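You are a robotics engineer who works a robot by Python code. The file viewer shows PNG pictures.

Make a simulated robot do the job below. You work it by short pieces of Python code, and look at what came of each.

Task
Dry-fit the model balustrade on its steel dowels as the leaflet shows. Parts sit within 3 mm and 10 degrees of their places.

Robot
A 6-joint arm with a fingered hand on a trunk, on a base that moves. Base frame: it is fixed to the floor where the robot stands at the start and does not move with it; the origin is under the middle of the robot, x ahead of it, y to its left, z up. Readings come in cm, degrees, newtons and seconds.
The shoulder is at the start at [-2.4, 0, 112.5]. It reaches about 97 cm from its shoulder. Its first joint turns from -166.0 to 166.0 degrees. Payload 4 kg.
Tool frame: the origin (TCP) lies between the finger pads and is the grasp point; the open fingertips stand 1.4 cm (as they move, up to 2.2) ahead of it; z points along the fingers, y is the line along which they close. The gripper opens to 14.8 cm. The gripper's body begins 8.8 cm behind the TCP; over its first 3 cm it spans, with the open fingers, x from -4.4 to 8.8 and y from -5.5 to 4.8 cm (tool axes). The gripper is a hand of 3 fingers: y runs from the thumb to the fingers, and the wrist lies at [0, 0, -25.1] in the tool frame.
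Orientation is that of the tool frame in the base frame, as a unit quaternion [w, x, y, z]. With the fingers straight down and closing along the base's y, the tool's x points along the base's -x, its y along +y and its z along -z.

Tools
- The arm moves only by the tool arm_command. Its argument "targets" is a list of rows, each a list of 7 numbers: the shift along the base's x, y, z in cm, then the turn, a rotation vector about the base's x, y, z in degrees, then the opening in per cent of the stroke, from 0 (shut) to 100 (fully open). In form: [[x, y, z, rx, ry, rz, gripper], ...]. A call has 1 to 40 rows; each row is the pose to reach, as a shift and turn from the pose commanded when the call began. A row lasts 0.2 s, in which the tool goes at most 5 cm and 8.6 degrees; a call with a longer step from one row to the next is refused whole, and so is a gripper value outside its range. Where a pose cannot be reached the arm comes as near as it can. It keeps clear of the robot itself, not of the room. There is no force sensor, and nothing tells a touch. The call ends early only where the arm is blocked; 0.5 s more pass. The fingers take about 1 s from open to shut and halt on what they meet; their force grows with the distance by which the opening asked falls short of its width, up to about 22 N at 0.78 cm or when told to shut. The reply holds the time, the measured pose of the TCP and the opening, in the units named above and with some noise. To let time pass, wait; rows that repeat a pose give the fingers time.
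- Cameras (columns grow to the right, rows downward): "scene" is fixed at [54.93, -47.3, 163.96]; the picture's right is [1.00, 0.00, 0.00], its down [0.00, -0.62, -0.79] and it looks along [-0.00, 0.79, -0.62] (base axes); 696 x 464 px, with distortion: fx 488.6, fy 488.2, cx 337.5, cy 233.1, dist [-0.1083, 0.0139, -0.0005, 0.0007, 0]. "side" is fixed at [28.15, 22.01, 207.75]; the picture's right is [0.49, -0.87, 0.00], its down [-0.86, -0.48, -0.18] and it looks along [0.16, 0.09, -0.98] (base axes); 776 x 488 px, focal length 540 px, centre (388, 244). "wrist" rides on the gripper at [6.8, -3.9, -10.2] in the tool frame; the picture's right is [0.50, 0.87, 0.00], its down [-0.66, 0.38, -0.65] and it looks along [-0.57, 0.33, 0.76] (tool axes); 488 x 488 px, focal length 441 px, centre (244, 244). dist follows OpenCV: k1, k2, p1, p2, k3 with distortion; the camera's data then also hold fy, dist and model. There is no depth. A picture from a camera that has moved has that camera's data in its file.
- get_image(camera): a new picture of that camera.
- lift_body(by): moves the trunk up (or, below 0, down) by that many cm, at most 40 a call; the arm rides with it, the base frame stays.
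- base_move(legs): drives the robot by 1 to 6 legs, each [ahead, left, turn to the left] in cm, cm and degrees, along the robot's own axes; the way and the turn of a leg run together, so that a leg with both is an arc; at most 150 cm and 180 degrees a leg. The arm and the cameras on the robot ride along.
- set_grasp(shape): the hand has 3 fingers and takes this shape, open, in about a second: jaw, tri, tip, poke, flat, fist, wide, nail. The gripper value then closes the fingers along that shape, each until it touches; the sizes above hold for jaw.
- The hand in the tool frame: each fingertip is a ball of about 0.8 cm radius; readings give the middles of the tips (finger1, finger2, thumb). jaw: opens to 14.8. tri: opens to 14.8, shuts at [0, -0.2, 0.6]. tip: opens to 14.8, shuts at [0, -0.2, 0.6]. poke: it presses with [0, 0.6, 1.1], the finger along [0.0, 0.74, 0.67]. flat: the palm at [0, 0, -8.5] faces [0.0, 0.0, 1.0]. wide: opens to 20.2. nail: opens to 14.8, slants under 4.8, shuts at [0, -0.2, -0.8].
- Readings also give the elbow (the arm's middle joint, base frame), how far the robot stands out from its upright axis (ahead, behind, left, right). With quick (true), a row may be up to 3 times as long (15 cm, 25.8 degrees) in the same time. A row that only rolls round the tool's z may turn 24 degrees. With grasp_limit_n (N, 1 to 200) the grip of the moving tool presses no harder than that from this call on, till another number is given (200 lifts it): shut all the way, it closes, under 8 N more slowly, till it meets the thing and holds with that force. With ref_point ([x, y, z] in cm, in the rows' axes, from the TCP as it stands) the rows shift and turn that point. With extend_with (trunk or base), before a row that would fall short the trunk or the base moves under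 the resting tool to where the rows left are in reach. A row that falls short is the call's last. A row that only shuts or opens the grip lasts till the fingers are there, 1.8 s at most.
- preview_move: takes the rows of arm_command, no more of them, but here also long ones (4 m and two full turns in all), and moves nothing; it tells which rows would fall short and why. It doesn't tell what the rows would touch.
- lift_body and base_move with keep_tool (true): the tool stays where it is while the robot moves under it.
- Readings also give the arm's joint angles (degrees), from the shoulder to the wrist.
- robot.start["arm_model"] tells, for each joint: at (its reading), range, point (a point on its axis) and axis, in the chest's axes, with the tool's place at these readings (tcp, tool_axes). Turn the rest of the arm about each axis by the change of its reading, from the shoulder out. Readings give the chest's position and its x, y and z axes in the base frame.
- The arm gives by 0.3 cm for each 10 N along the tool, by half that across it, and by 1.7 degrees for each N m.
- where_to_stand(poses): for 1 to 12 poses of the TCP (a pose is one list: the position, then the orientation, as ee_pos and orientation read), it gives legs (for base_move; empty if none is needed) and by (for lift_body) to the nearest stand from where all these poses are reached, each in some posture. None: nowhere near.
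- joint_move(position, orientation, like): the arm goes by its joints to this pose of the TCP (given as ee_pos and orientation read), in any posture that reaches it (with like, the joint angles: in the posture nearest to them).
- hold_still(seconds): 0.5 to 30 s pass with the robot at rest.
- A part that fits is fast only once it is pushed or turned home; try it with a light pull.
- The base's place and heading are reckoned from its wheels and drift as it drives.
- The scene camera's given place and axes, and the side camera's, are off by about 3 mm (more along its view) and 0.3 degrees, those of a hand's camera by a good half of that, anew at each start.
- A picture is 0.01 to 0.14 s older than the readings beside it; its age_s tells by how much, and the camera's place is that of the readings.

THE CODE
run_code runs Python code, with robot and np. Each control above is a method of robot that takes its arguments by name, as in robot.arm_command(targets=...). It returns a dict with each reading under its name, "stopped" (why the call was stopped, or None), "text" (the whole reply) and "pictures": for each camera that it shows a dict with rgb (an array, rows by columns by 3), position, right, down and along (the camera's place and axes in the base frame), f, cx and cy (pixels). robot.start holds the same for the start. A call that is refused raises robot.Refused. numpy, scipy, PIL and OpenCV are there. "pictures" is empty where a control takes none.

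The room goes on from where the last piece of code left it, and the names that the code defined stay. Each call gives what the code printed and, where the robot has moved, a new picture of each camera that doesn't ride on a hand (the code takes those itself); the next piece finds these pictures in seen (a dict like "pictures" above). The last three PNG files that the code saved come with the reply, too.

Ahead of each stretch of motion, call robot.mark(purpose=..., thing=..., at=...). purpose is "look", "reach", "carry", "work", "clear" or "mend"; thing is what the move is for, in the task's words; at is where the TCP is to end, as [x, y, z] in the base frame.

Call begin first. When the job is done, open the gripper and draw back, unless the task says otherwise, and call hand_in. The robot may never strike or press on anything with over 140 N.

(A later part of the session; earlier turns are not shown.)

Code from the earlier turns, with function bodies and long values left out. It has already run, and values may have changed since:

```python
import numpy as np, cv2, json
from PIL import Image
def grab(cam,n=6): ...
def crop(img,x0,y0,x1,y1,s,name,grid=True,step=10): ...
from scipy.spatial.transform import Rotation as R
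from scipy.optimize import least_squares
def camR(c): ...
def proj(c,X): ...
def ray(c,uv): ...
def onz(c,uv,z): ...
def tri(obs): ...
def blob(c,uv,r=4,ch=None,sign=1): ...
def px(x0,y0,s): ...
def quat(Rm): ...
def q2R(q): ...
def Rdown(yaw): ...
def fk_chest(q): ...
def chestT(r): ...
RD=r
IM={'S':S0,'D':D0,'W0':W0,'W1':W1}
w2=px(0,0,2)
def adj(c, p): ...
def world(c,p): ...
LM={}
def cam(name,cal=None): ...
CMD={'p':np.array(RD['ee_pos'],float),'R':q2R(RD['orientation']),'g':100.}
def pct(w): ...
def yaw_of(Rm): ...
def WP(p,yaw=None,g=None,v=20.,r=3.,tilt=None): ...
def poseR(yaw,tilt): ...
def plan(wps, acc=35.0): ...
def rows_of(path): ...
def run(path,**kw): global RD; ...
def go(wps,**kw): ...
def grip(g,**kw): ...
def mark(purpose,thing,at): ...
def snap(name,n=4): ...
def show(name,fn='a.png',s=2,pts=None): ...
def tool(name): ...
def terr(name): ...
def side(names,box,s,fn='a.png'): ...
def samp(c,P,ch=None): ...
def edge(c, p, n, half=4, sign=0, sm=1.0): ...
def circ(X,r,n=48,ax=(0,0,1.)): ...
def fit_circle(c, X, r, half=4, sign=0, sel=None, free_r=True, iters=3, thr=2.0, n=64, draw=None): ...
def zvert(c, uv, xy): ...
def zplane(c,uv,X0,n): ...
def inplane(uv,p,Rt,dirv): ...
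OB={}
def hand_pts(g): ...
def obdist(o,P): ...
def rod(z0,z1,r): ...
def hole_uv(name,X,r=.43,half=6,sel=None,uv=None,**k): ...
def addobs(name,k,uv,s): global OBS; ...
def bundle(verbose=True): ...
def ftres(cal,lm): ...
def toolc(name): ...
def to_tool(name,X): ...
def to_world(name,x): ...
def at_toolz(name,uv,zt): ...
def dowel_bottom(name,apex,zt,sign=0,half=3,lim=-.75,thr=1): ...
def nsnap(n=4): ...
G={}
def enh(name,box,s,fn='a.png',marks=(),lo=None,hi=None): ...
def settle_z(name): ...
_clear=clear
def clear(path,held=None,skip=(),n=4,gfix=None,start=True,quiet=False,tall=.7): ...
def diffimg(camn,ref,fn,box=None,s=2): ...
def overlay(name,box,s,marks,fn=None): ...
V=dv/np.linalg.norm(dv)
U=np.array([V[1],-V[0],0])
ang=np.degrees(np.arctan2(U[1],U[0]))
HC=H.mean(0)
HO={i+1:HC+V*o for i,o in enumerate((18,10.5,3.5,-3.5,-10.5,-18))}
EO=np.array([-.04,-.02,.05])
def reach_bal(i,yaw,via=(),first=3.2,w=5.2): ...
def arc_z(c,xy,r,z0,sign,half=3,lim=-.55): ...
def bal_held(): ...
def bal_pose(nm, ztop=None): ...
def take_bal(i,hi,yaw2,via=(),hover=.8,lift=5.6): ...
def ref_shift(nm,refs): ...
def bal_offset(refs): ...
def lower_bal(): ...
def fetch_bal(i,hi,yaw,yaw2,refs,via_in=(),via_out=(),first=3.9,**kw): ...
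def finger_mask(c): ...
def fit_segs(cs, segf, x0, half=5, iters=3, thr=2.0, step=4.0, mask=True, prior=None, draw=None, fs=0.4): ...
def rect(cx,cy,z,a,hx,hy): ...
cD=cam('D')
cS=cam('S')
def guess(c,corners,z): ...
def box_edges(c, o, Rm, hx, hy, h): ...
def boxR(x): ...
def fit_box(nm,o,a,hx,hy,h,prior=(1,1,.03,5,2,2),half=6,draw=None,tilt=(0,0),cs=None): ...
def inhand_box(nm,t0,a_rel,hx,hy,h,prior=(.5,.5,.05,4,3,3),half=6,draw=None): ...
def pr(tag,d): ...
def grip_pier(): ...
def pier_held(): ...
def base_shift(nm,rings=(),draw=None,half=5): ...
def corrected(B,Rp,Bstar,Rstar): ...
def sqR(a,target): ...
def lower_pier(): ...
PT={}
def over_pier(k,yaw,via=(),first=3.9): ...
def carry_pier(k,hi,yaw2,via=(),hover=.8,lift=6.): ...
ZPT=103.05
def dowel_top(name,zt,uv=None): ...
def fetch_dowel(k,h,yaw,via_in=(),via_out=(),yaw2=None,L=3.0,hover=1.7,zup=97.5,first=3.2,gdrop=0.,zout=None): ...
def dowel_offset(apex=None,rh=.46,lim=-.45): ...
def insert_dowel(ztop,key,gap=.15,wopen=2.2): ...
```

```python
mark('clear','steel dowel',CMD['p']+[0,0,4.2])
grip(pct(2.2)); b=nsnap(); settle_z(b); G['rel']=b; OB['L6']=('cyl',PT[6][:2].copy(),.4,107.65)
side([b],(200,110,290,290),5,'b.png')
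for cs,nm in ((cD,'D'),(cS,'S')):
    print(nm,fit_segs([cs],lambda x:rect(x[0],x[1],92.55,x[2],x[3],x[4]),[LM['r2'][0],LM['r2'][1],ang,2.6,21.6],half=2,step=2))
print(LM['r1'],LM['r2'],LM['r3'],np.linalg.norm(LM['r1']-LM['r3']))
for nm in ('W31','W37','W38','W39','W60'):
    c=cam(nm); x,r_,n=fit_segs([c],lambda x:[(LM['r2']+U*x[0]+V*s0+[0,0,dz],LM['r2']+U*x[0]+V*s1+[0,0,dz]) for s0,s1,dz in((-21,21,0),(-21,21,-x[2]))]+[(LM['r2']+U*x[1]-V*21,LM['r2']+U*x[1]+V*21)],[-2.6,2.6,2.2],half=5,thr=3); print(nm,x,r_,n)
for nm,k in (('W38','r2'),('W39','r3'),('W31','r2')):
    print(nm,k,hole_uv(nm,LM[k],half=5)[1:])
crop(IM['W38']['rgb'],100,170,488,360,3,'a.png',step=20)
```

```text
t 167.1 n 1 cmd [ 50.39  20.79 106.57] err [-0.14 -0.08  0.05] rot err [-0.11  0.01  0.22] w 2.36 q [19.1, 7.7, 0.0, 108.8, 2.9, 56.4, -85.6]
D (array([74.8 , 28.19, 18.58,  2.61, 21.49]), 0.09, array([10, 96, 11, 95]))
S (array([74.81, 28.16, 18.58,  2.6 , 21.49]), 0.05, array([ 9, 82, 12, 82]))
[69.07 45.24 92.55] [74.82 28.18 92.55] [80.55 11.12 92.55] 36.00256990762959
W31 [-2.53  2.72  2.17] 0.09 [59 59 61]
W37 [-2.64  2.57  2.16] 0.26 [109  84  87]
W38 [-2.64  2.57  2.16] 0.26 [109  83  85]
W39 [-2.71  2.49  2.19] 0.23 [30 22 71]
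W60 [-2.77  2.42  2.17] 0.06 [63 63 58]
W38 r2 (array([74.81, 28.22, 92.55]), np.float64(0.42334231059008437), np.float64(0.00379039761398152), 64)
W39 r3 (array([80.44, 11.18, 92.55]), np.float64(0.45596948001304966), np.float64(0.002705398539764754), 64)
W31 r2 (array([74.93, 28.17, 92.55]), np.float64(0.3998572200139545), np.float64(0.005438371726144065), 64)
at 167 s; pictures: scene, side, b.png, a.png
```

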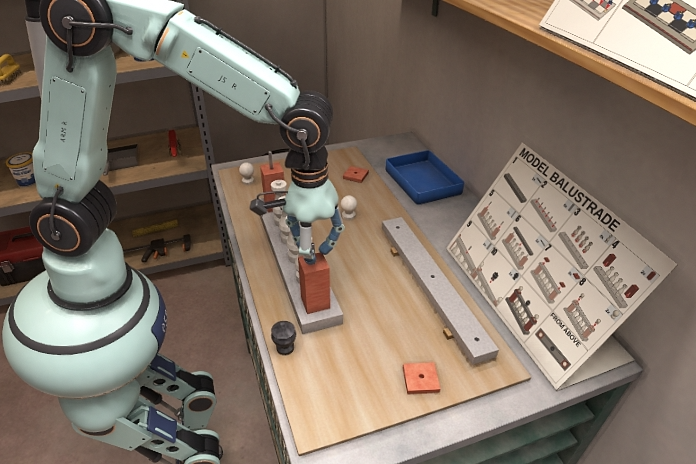

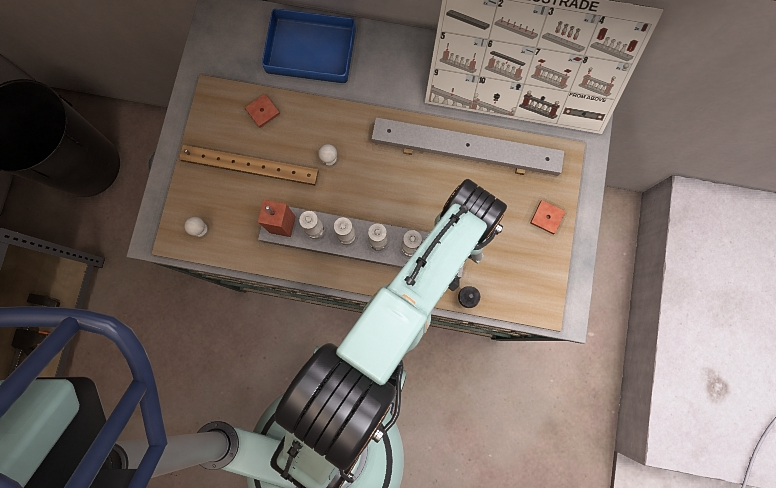

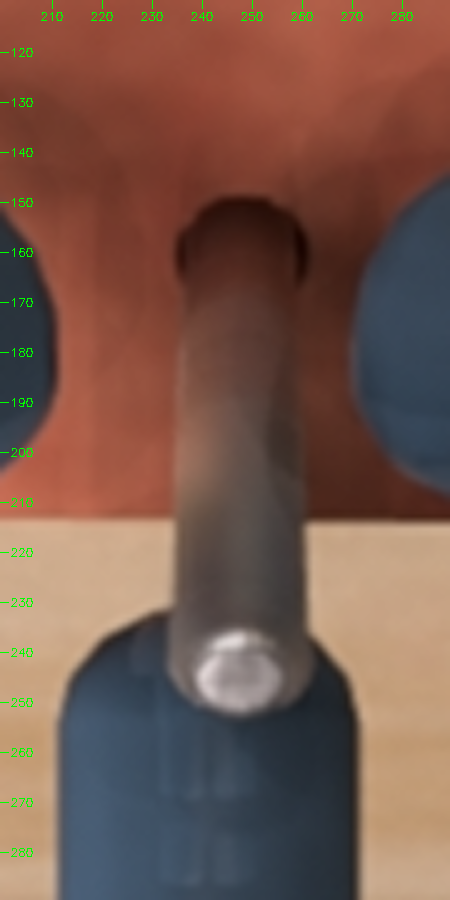

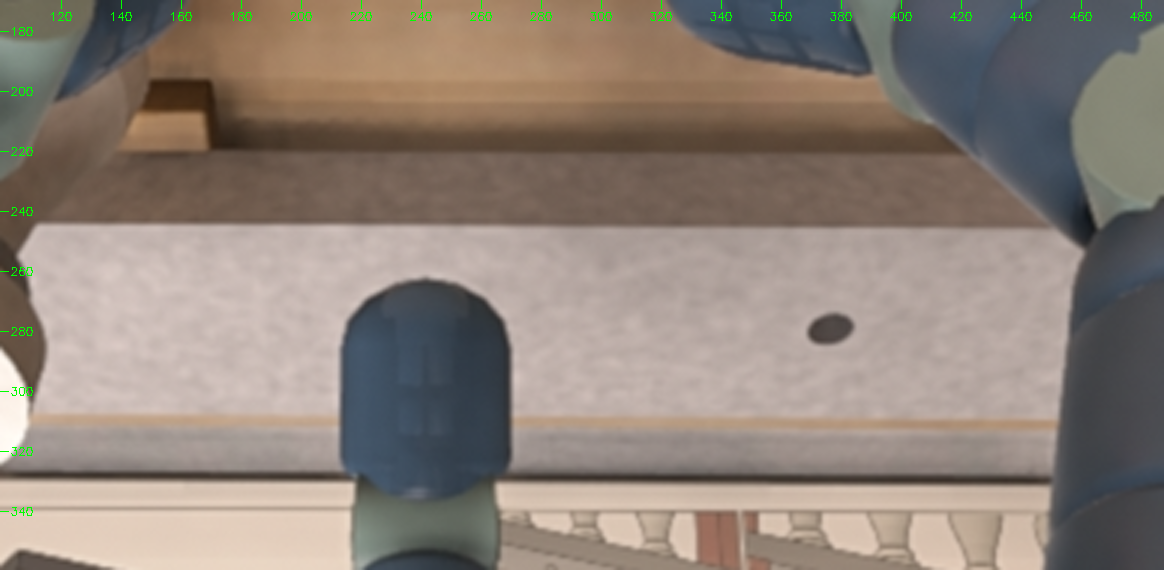

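```python
RAIL=np.array([74.8,28.18,92.55,18.58]); OB['rail']=('box',RAIL[:2].copy(),RAIL[3],2.6,21.5,92.55)
yawR=RAIL[3]-90; g=np.r_[RAIL[:2],91.9]+U*.8-EO
path=plan([WP(CMD['p']+[0,0,4.3],v=10,r=1.5),WP([62,24.5,109],yaw=-35,g=pct(8),r=6),WP(g+[0,0,6.5],yaw=yawR,g=pct(12.6),r=2.5),WP(g+[0,0,3.6],v=8)])
print(clear(path,n=5)); pv=robot.preview_move(targets=rows_of(np.vstack([path,np.r_[g,yawR,0,0,85]]))); print(pv['text'])
if 'every row' in pv['text']:
    mark('reach','rail',g); run(path); a=nsnap(); settle_z(a); G['ov']=a; G['g']=g
    x,r_,n=fit_box(a,RAIL[:3],RAIL[3],2.6,21.5,2.2,prior=(1,1,.03,2,.3,.3),draw='a.png'); print(x,r_,n); o=hole_uv(a,RAIL[:3],half=6); print(o[1:],to_tool(a,o[1]))
    Sx=grab('scene',10); Dx=grab('side',10); crop(Dx['rgb'],240,180,490,290,5,'b.png'); crop(Sx['rgb'],240,135,360,320,6,'c.png')
```

```text
clear: hand-L6 0.4@1, hand-rail 2.1@13, hand-balP6 2.1@0, hand-balS5 4.0@0, hand-baltS5 4.4@0
0.4279979840021021
every row is in reach
fingertips at the last pose, as now bent (base frame): [[75.9, 30.3, 91.4], [76.9, 27.2, 91.3], [73.7, 27.9, 91.3]]
t 170.4 n 13 cmd [75.6  28.46 95.45] err [-0.16  0.03  0.11] rot err [-0.25  0.04  0.13] w 12.63 q [10.3, 55.6, 0.0, 42.3, 1.1, 74.7, -15.1]
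[74.9  28.01 92.42 18.64  0.96 -2.41] 0.07 [350   0 306  24 297   0  11]
(array([74.82, 28.21, 92.55]), np.float64(0.43570767260384646), np.float64(0.0012833531092387817), 64) [-0.15 -0.7   2.94]
at 170 s; pictures: scene, side, a.png, b.png, c.png
```

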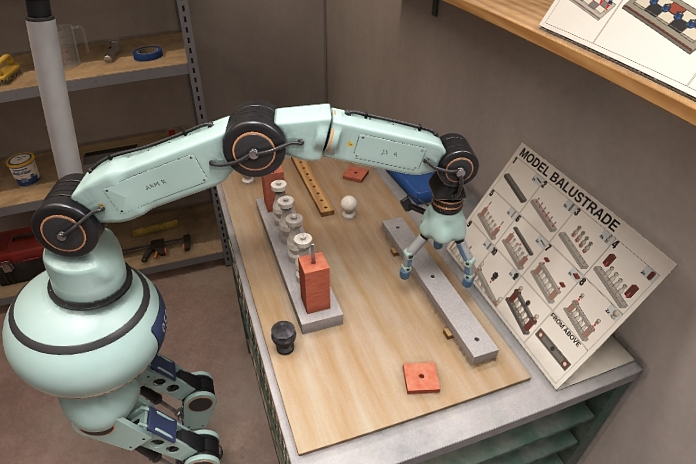

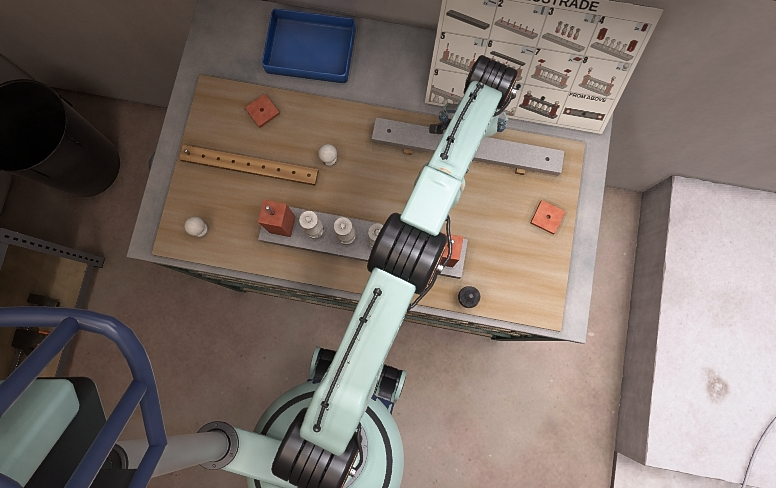

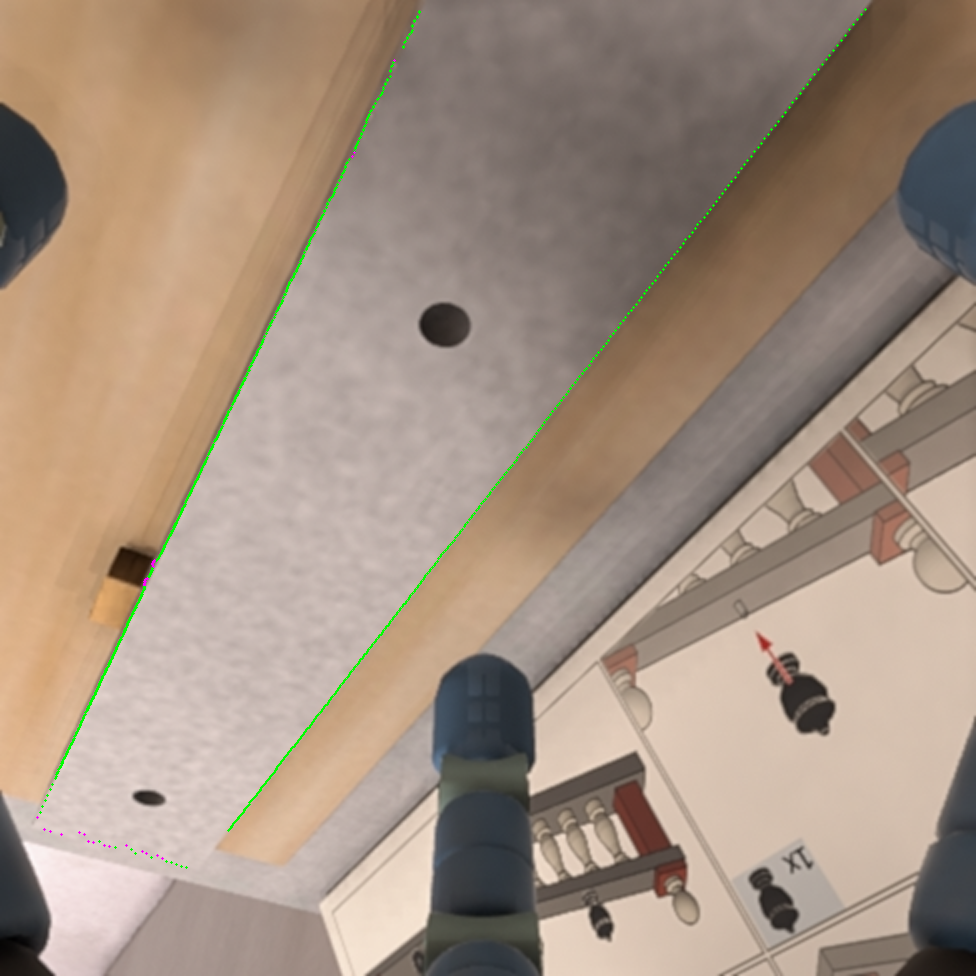

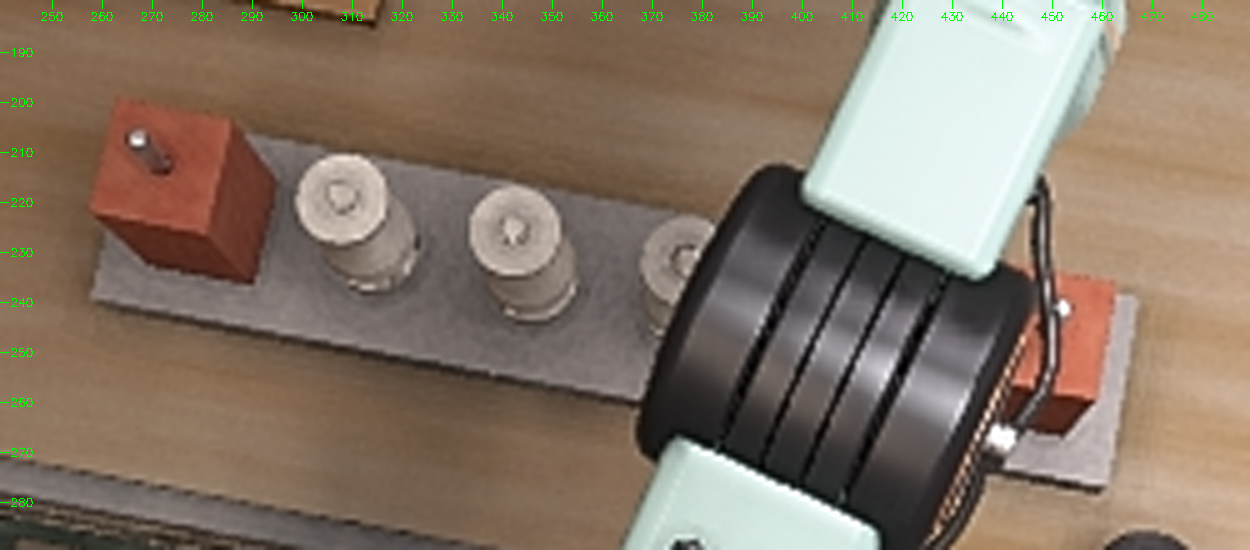

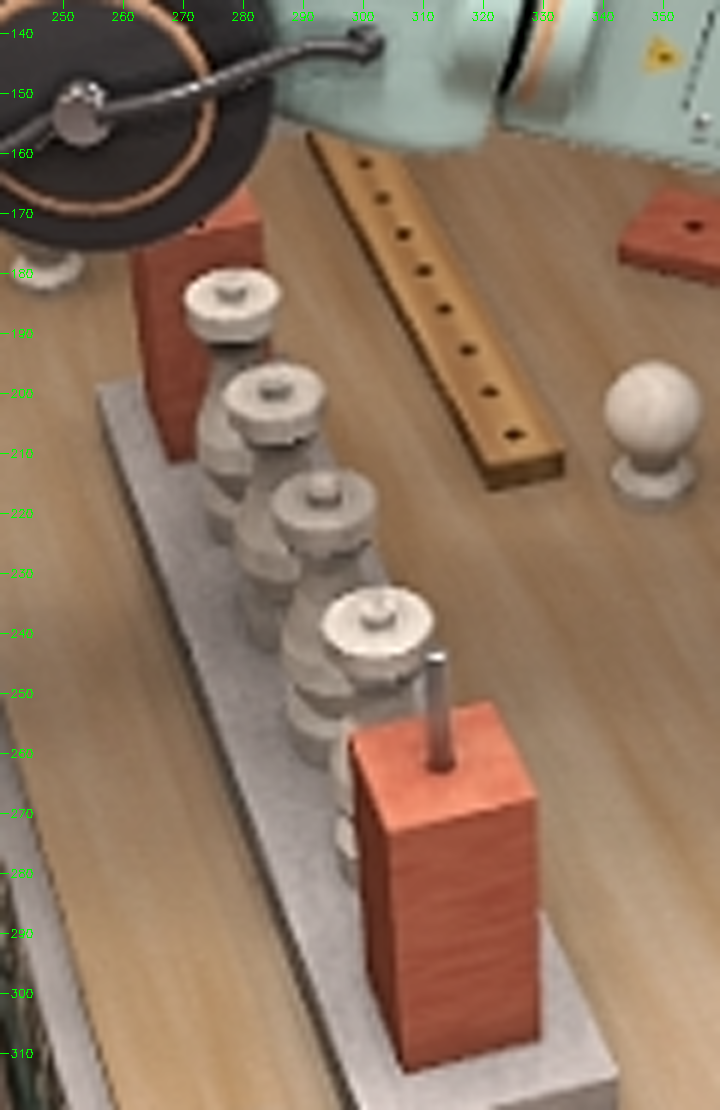

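```python
def withimg(c,p): d=dict(c); d['rgb']=p['rgb']; d['f32']=p['f32']; return d
SR,DR=withimg(cS,Sx),withimg(cD,Dx)
for i,uv in((1,(267,207.3)),(6,(452.3,241))):
    b=blob(DR,uv,r=2,ch=2,sign=-1); print(i,'side',b,'->',onz(DR,b,107.65),'expected',PT[i][:2],HO[i][:2])
b=blob(SR,(311.8,243.7),r=2,ch=2,sign=-1); print('scene',b,proj(SR,np.r_[PT[6][:2],107.65]))
for nm,c in(('D',DR),('S',SR)):
    for i in (1,6): print(nm,'pier',i,fit_segs([c],lambda x:rect(x[0],x[1],ZPT,x[2],2.4,2.4),[PT[i][0],PT[i][1],ang],half=1.5,step=2,thr=4))
    for i in (2,3,4,5):
        try: print(nm,'bal',i,fit_circle(c,np.r_[HO[i][:2],ZPT],1.8,half=1.5,sign=-1,thr=3,n=32,free_r=False)[0]-np.r_[HO[i][:2],ZPT])
        except Exception as e: print(e)
g=G['g']; dxy=(o[1]-to_world(G['ov'],[0,-.8,0]))[:2]; print(dxy)
go([WP(g+np.r_[dxy,2.],v=6,r=.3),WP(g+np.r_[dxy,0],v=4)])
a=nsnap(); settle_z(a); G['pre']=a
for k in('r2','r3'): o2=hole_uv(a,LM[k],half=6); print(k,o2[1:],to_tool(a,o2[1]))
grip(0,grasp_limit_n=200); a=nsnap(); settle_z(a); G['pick']=a; print(RD['fingertips'])
for k in('r2','r3'): o2=hole_uv(a,LM[k],half=9); print(k,o2[1:],to_tool(a,o2[1]))
show(a,'a.png',pts={})
```

```text
1 side [267.05 207.42] -> [ 38.82  54.93 107.65] expected [38.89 55.  ] [38.83 55.09]
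6 side [452.27 241.14] -> [ 50.33  20.98 107.65] expected [50.34 21.08] [50.35 20.99]
scene [312.21 243.96] [[312.71 243.12]]
D pier 1 (array([38.84, 55.03, 17.95]), 0.13, array([11, 11, 11, 11]))
D pier 6 (array([50.24, 21.03, 19.64]), 0.2, array([ 5,  9, 11, 10]))
D bal 2 [-0.01  0.07  0.  ]
D bal 3 [-0.02  0.05  0.  ]
D bal 4 [0.02 0.09 0.  ]
D bal 5 [ 0.1  -0.15  0.  ]
S pier 1 (array([38.36, 54.91, 19.22]), 0.41, array([5, 2, 8, 2]))
S pier 6 (array([50.22, 21.12, 18.95]), 0.04, array([11,  8, 12,  8]))
S bal 2 [-0.06  0.21  0.  ]
S bal 3 [-0.11  0.2   0.  ]
S bal 4 [-0.05  0.24  0.  ]
S bal 5 [-0.07  0.11  0.  ]
[ 0.14 -0.13]
t 171.7 n 5 cmd [75.74 28.33 91.85] err [-0.03  0.    0.02] rot err [-0.32 -0.05  0.29] w 12.63 q [10.4, 58.1, 0.0, 43.3, 1.1, 71.2, -15.3]
r2 (array([74.98, 28.17, 92.55]), np.float64(0.44109035480286196), np.float64(0.002277124319027795), 64) [-0.02 -0.84 -0.63]
r3 (array([80.77, 11.03, 92.55]), np.float64(0.4341892133017379), np.float64(0.007130053500747261), 64) [-18.11  -0.92  -0.53]
t 176.8 n 1 cmd [75.74 28.33 91.85] err [-0.04  0.19  0.09] rot err [-0.39 -0.15  0.38] w 5.64 q [10.3, 58.2, 0.0, 43.0, 1.2, 71.2, -15.4]
[[0.98, 1.52, 0.06], [-1.38, 1.56, 0.18], [0.01, -4.62, 0.62]]
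r2 (array([74.96, 28.3 , 92.55]), np.float64(0.6554220144209927), np.float64(0.017991262864846376), 14) [ 0.03 -0.87 -0.65]
r3 (array([80.41, 11.24, 92.55]), np.float64(0.4450694554266327), np.float64(0.0584928388260206), 44) [-17.88  -1.26  -0.56]
at 177 s; pictures: scene, side, a.png
```

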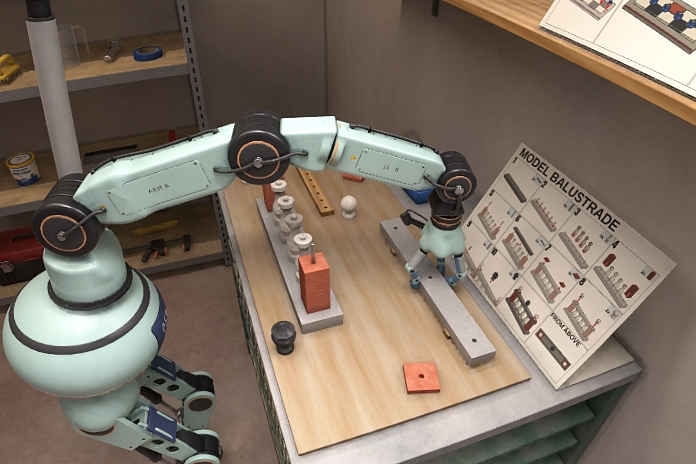

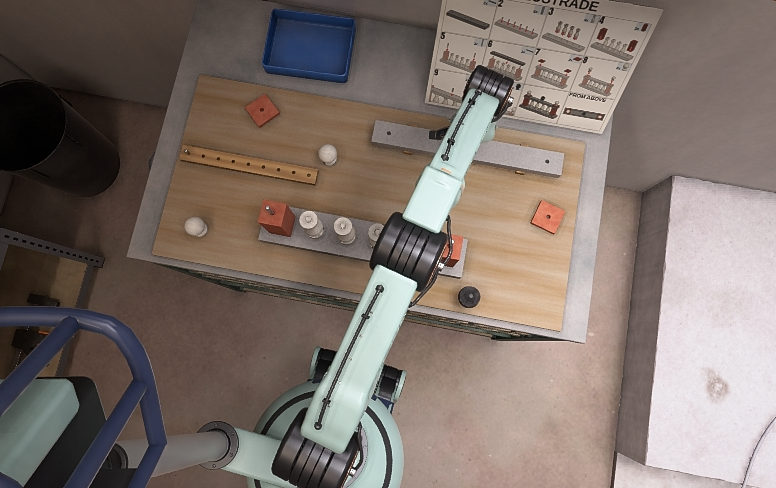

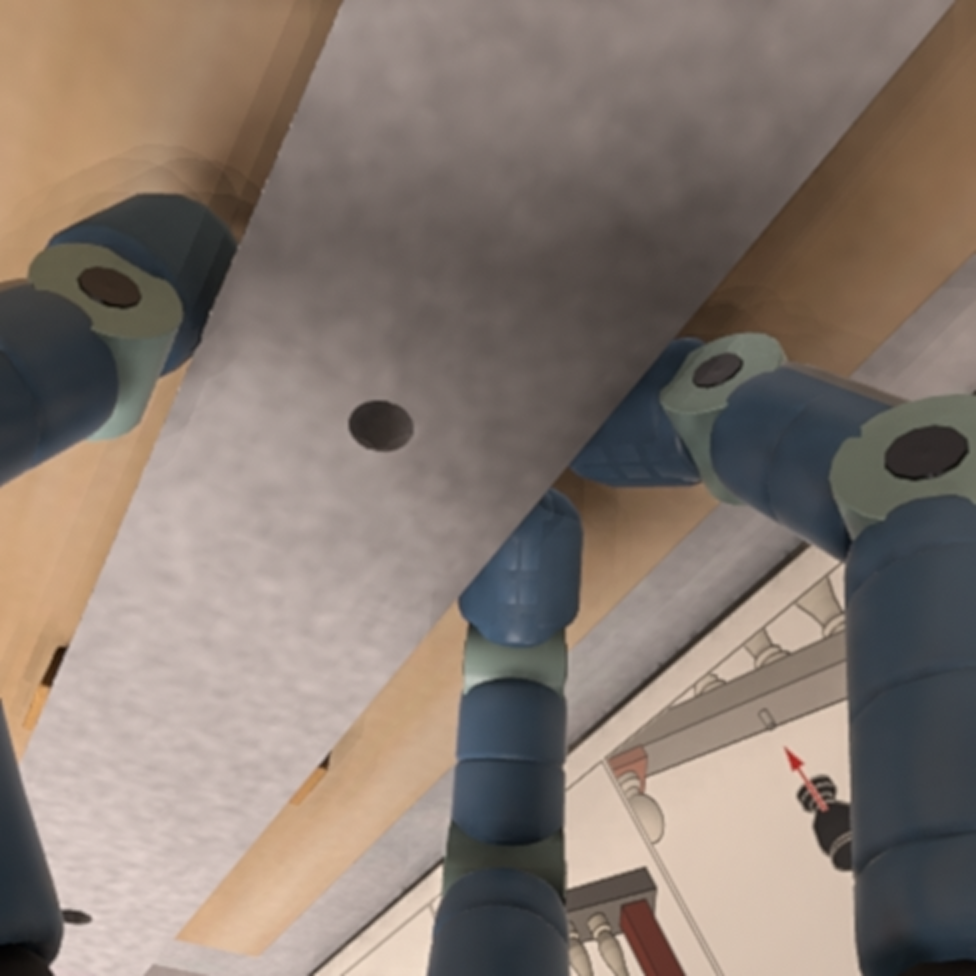

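```python
def railR(x): return R.from_euler('z',x[3],degrees=True).as_matrix()@R.from_euler('xy',[x[4],x[5]],degrees=True).as_matrix()  # x4: pitch (about the cross axis), x5: roll (about the long axis)
def rail_pts(x): Rm=railR(x); return {k:x[:3]+Rm@[0,s,0] for k,s in(('r1',18),('r2',0),('r3',-18))}
def rail_meas(x0,nm,uvs=None,n=8,show_=True,rad=(3,3,14)):
    Sx=withimg(cS,grab('scene',n)); Dx=withimg(cD,grab('side',n)); cw=cam(nm); cams={'S':Sx,'D':Dx,'W':cw}; P=rail_pts(x0); obs=[]
    for cn,k in (('D','r1'),('D','r3'),('S','r1'),('S','r3'),('W','r2')):
        c=cams[cn]; uv=(uvs or {}).get((cn,k),proj(c,P[k])[0])
        if uv is None: continue
        if cn=='W':
            o=fit_circle(c,onz(c,blob(c,uv,r=24,ch=0),P[k][2]),.435,half=4,sign=1); b=proj(c,o[0])[0]; print('W hole r',round(o[1],3))
        else: b=blob(c,blob(c,uv,r=6,ch=0),r=4,ch=0)
        obs.append((cn,k,b))
    G['rcams']=cams; G['robs']=obs
    def f(x):
        P=rail_pts(np.r_[x,x0[5]]); return np.concatenate([(proj(cams[cn],P[k])[0]-b)/(.15 if cn!='W' else 3) for cn,k,b in obs])
    s=least_squares(f,x0[:5]); x=np.r_[s.x,x0[5]]; print('holes fit',x,'res',s.fun.round(1))
    if show_:
        outs=[]
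        for cn in 'DS':
            c=cams[cn]; Rm=railR(x); cor=[x[:3]+Rm@[a*2.6,b*21.5,-z] for a in(1,-1) for b in(1,-1) for z in(0,2.2)]; Q=proj(c,cor)
            x0_,y0_=(Q.min(0)-12).astype(int); x1_,y1_=(Q.max(0)+12).astype(int); s_=5 if cn=='D' else 6
            im=cv2.resize(c['rgb'][y0_:y1_,x0_:x1_],None,fx=s_,fy=s_,interpolation=cv2.INTER_CUBIC)
            for u,v in list(Q)+[b for c_,k,b in obs if c_==cn]: cv2.circle(im,(int((u-x0_+.5)*s_),int((v-y0_+.5)*s_)),2,(0,255,0),-1)
            Image.fromarray(im).save('b.png' if cn=='D' else 'c.png')
    return x
def rail_roll(x,nm):
    # the rail's pose from the wrist camera's edges, holding its height at the middle hole
    c=cam(nm); uv=[b for cn,k,b in G['robs'] if cn=='W'][0]
    def mk(y): return np.r_[onz(c,uv,y[0]),y[1:]]
    def segf(y):
        xx=mk(y); Rm=railR(xx); return [(xx[:3]+Rm@[a*2.6,-21,0],xx[:3]+Rm@[a*2.6,9,0]) for a in(1,-1)]
    y,r_,n=fit_segs(c,segf,[x[2],x[3],x[4],x[5]],half=10,prior=[.5,3,3,5],step=5,draw='a.png',iters=4); print('wrist edges',mk(y),r_,n); return mk(y)
x0=np.r_[RAIL[:2]-U[:2]*.6,92.55,RAIL[3],0,0]
xr=rail_meas(x0,G['pick'],uvs={('W','r2'):w2(381,425)}); xw=rail_roll(xr,G['pick'])
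```

```text
W hole r 0.44
holes fit [74.3  27.96 92.51 18.64  0.    0.  ] res [-0.6  0.4  0.4 -0.1  0.6 -0.2 -0.1  0.1 -0.2 -0.4]
wrist edges [74.32 27.96 92.54 18.69  0.05  0.08] 0.08 [113  86]
at 177 s; pictures: b.png, c.png, a.png
```

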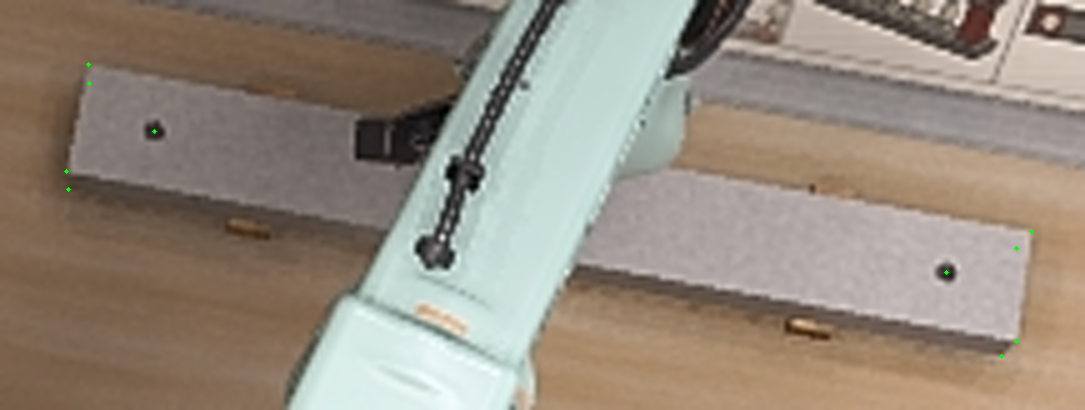

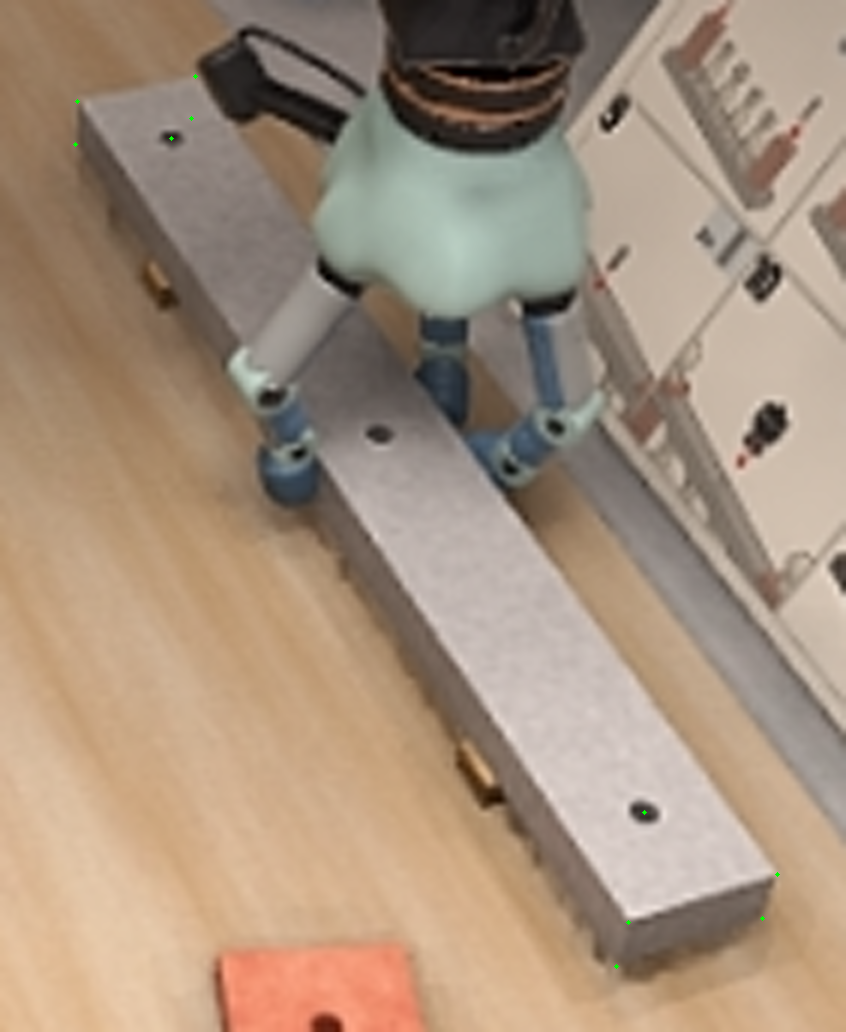

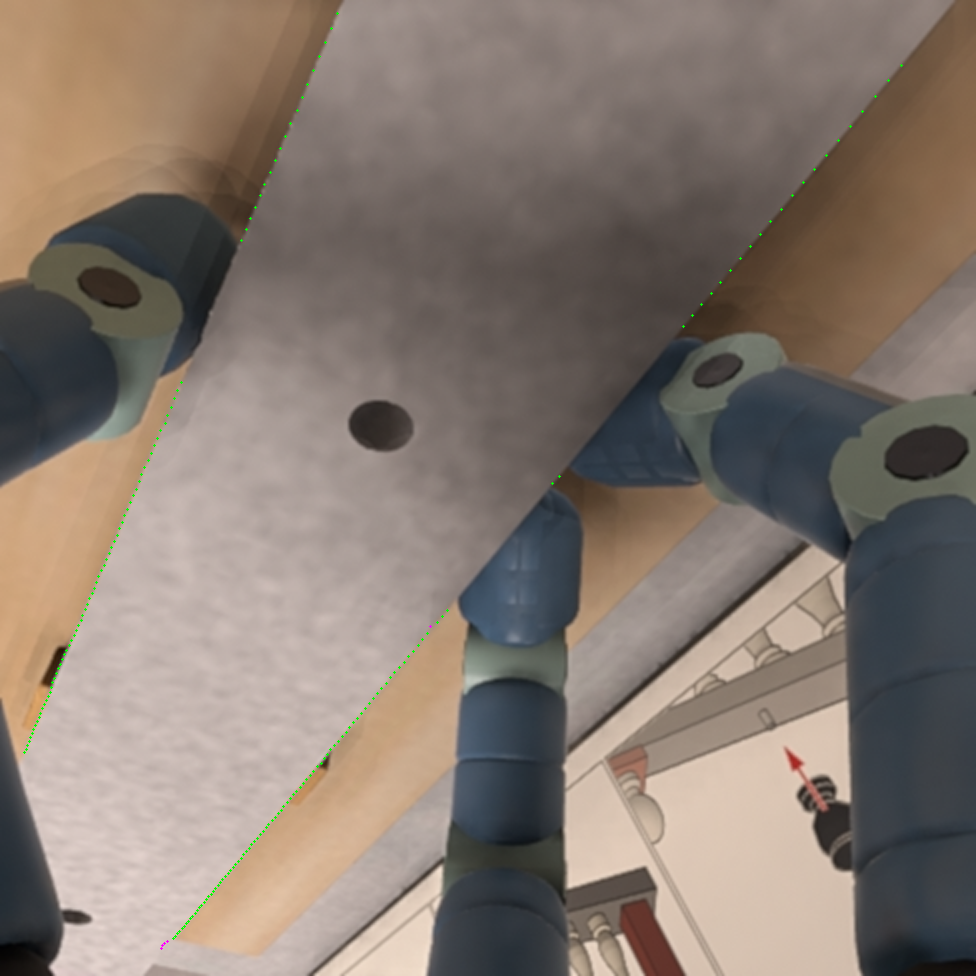

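```python
p0,R0_=toolc(G['pick']); G['rin']=(R0_.T@(xw[:3]-p0),R0_.T@railR(xw)); print(G['rin'][0])
def rail_pred(nm):
    p,Rt=toolc(nm); o=p+Rt@G['rin'][0]; Rm=Rt@G['rin'][1]; e=R.from_matrix(Rm).as_euler('xyz',degrees=True); return np.r_[o,e[2],e[0],e[1]]
def rail_update(nm,x):
    p,Rt=toolc(nm); old=G['rin']; G['rin']=(Rt.T@(x[:3]-p),Rt.T@railR(x)); print('in hand',G['rin'][0],'moved',G['rin'][0]-old[0],'turned',np.degrees(R.from_matrix(G['rin'][1]@old[1].T).as_rotvec()))
mark('carry','rail',HC+U*1.35+[0,0,12.5])
go([WP(CMD['p']+[0,0,1.2],v=2.5,r=.2),WP(CMD['p']+[-.2,0,3.],v=4)]); print(RD['fingertips'])
a=nsnap(); x0=rail_pred(a); print('pred',x0); xr=rail_meas(x0,a); xw=rail_roll(xr,a); rail_update(a,xw)
```

```text
[-0.08 -1.58 -0.64]
t 179.1 n 5 cmd [75.54 28.33 94.85] err [-0.1   0.05  0.15] rot err [ 0.03 -0.16  0.38] w 5.84 q [10.6, 55.3, 0.0, 43.8, 1.5, 73.2, -15.5]
[[1.13, 1.11, 0.18], [-1.58, 1.04, 0.26], [0.0, -4.99, 0.63]]
pred [73.92 27.7  95.54 18.56  0.28  0.02]
W hole r 0.429
holes fit [73.56 27.59 95.32 17.96  0.39  0.02] res [ 0.   0.3  0.2  0.1  0.2 -0.2 -0.  -0.   0.7 -0.2]
wrist edges [73.53 27.54 95.33 18.03  0.54 -0.31] 0.09 [113  78]
in hand [-0.11 -2.01 -0.44] moved [-0.03 -0.43  0.21] turned [-0.33  0.25  0.53]
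at 179 s; pictures: scene, side, b.png, c.png, a.png
```

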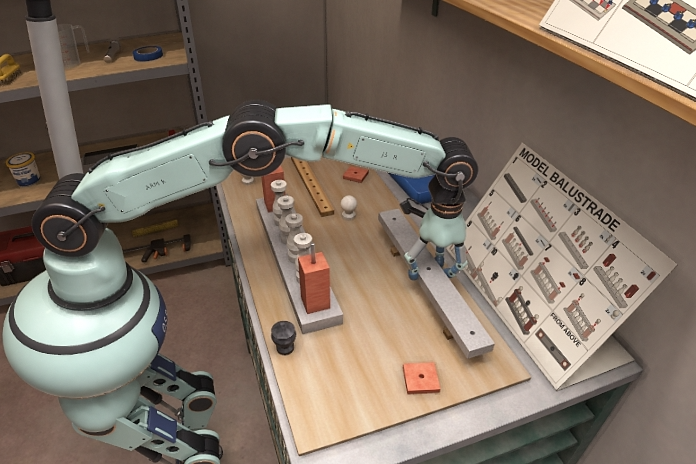

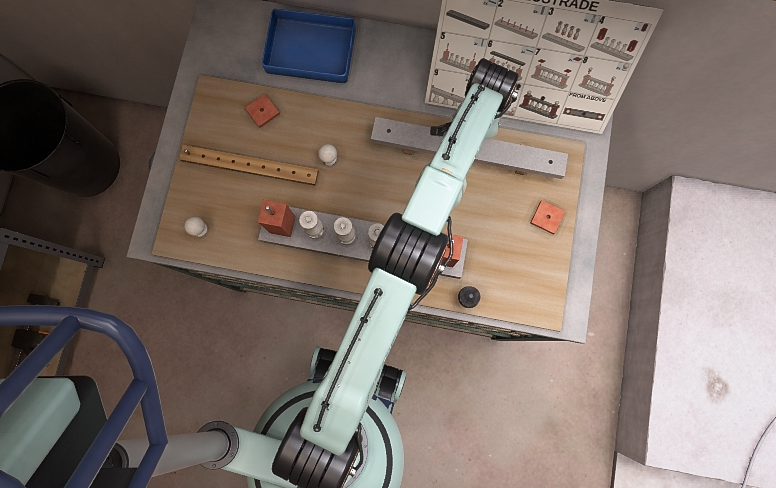

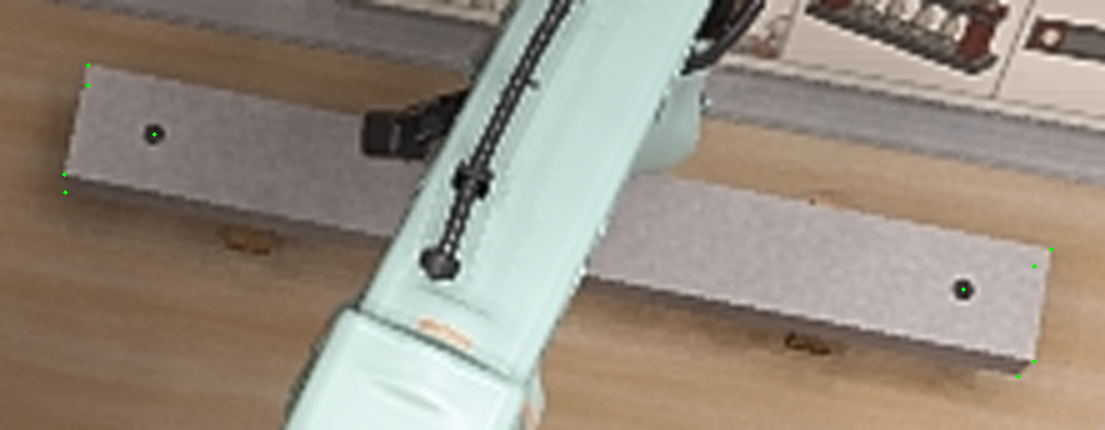

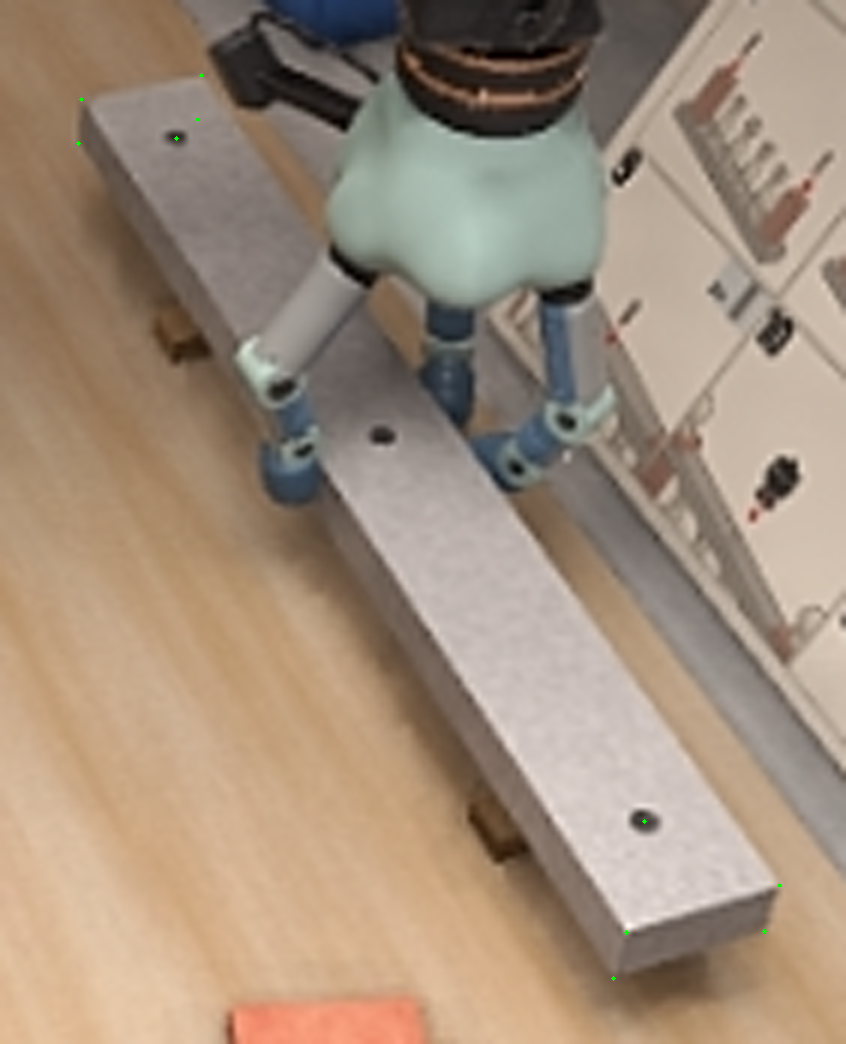

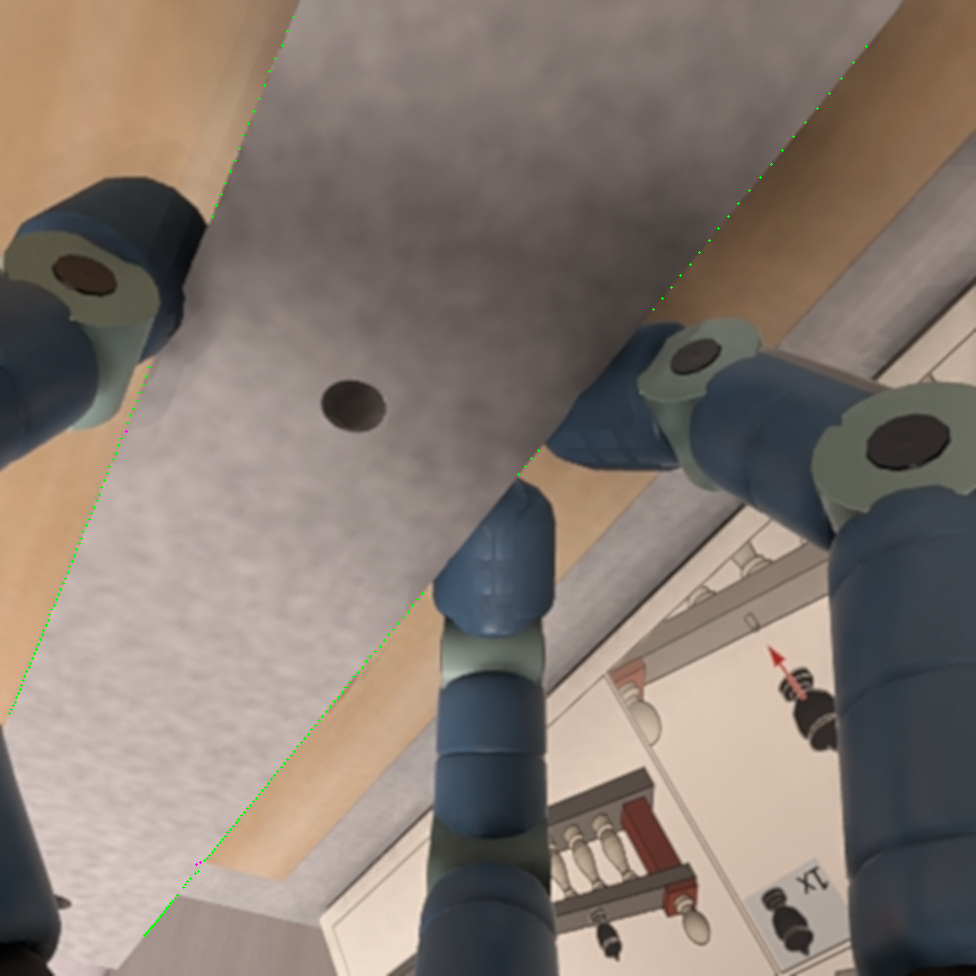

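```python
RD=robot.hold_still(seconds=1.0); print(RD['t'],RD['fingertips'],RD['width'])
b=nsnap(); x0=rail_pred(b); xr=rail_meas(x0,b,show_=False); xw=rail_roll(xr,b); rail_update(b,xw)
o=np.stack([IM[b]['f32'].mean(2),IM[a]['f32'].mean(2),IM[a]['f32'].mean(2)],-1).clip(0,255).astype(np.uint8); crop(o,0,60,400,360,3,'a.png',step=20)
```

```text
180.1 [[1.13, 1.11, 0.18], [-1.58, 1.04, 0.26], [0.0, -4.99, 0.63]] 5.84
W hole r 0.438
holes fit [73.59 27.6  95.29 17.92  0.41 -0.28] res [-0.3  0.1  0.5 -0.1  0.1 -0.1 -0.2  0.1  0.6 -0.2]
wrist edges [73.58 27.54 95.29 18.02  0.61 -0.24] 0.1 [114  78]
in hand [-0.11 -2.01 -0.44] moved [-0.  0. -0.] turned [0.04 0.06 0.01]
at 180 s; pictures: scene, side, a.png
```

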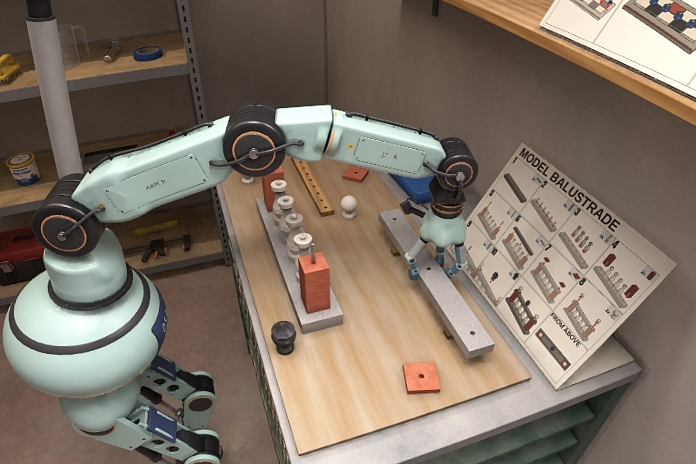

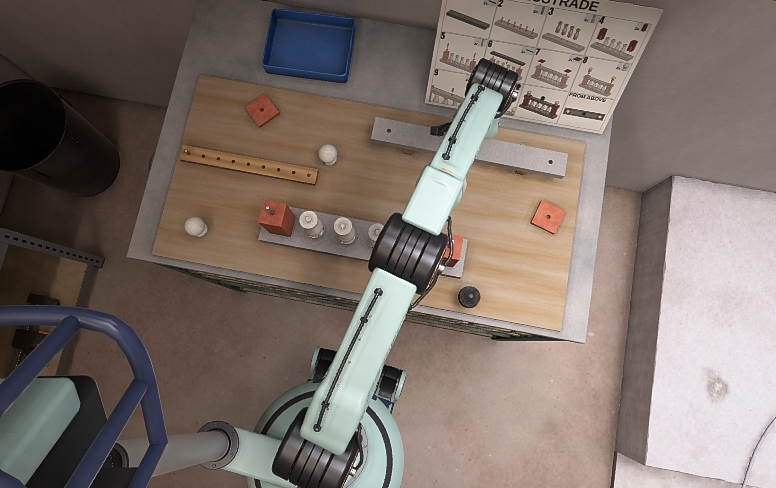

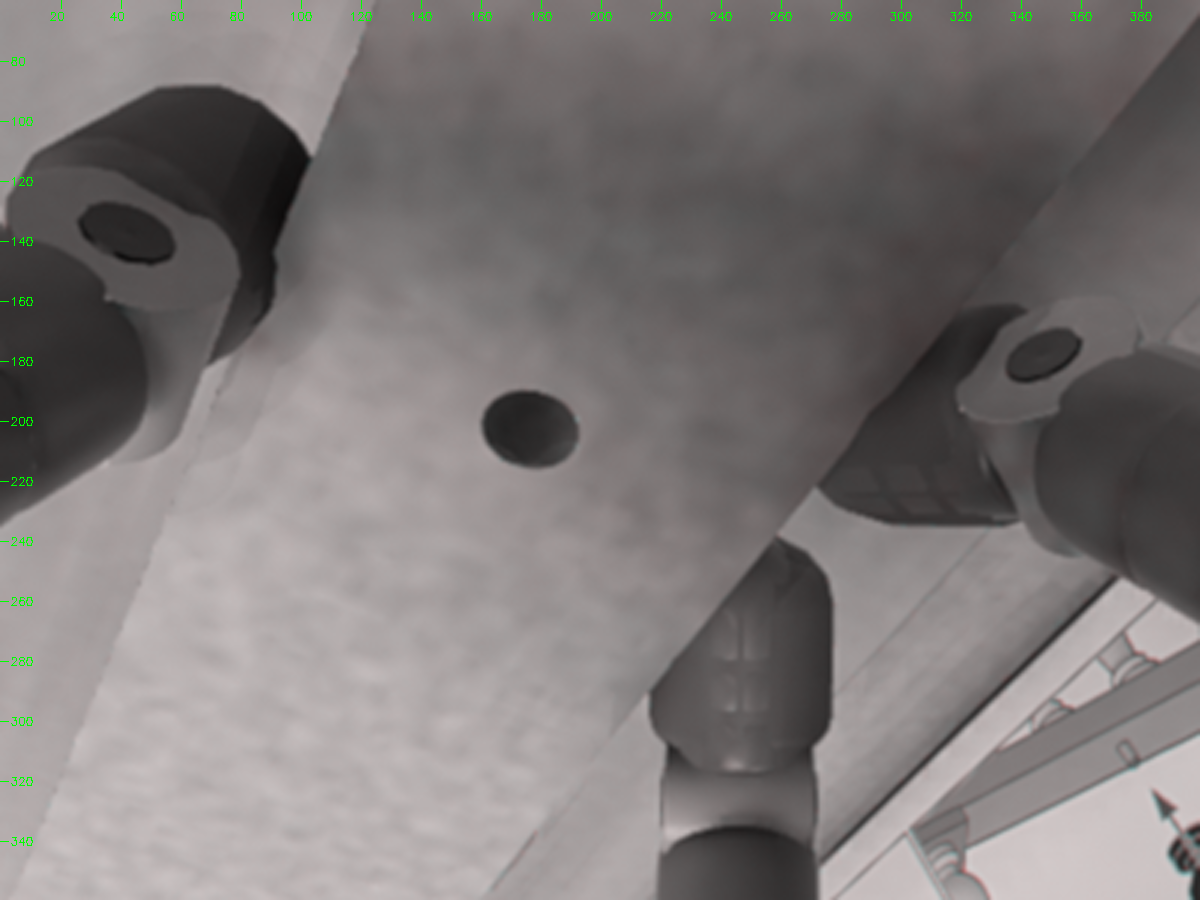

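```python
TC=np.array([44.58,37.98,0]); TA=18.70
xm=np.r_[xw[:3],(xr[3]+xw[3])/2,xr[4],xw[5]]
q,y,tl=corrected(xm[:3],railR(xm),TC+[0,0,110.8],railR([0,0,0,TA,0,0])); print(q,y,tl)
rel=[G['rin'][0]+G['rin'][1]@[a_*2.3,b_,-z_] for a_ in(-1,0,1) for b_ in np.linspace(-21.2,21.2,25) for z_ in(.3,1.9)]; held=np.c_[np.array(rel),np.full(len(rel),.3)]
OB.pop('rail',None)
path=plan([WP(CMD['p']+[-1.5,0,5.],v=7,r=3),WP(q+U*9-V*4+[0,0,1.8],v=12,r=5,yaw=y,tilt=tl),WP(q+[0,0,1.2],v=9,r=1.),WP(q,v=3)],acc=10)
print(len(path)); m=_clear(path,held,gfix=pct(6),n=6); pv=robot.preview_move(targets=rows_of(path)); print(pv['text'][:200])
if m>.5 and 'every row' in pv['text']:
    mark('carry','rail',q-[0,0,5.5]); run(path); print(RD['fingertips'])
    a=G['hov']=nsnap(); x0=rail_pred(a); print('pred',x0); show(a,'a.png',pts={})
```

```text
[ 46.53  38.78 110.35] -70.68864990646468 [-0.47  0.09]
22
clear: held-L6 0.9@22, held-L1 1.0@22, held-board 3.5@0, hand-board 4.1@0, held-baltS5 4.7@22, held-baltS4 4.8@22
every row is in reach
fingertips at the last pose, as now bent (base frame): [[47.1, 40.2, 110.2], [48.0, 37.7, 110.1], [41.7, 37.1, 109.8]]
t 185.3 n 22 cmd [ 46.53  38.78 110.35] err [-0.06 -0.01  0.03] rot err [0.09 0.17 0.07] w 5.84 q [-7.1, 3.4, 0.0, 107.5, -1.2, 61.9, 2.4]
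[[1.21, 1.09, 0.32], [-1.58, 1.04, 0.26], [0.01, -5.11, 0.6]]
pred [ 44.6   38.05 110.82  18.49   0.46   0.25]
at 185 s; pictures: scene, side, a.png
```

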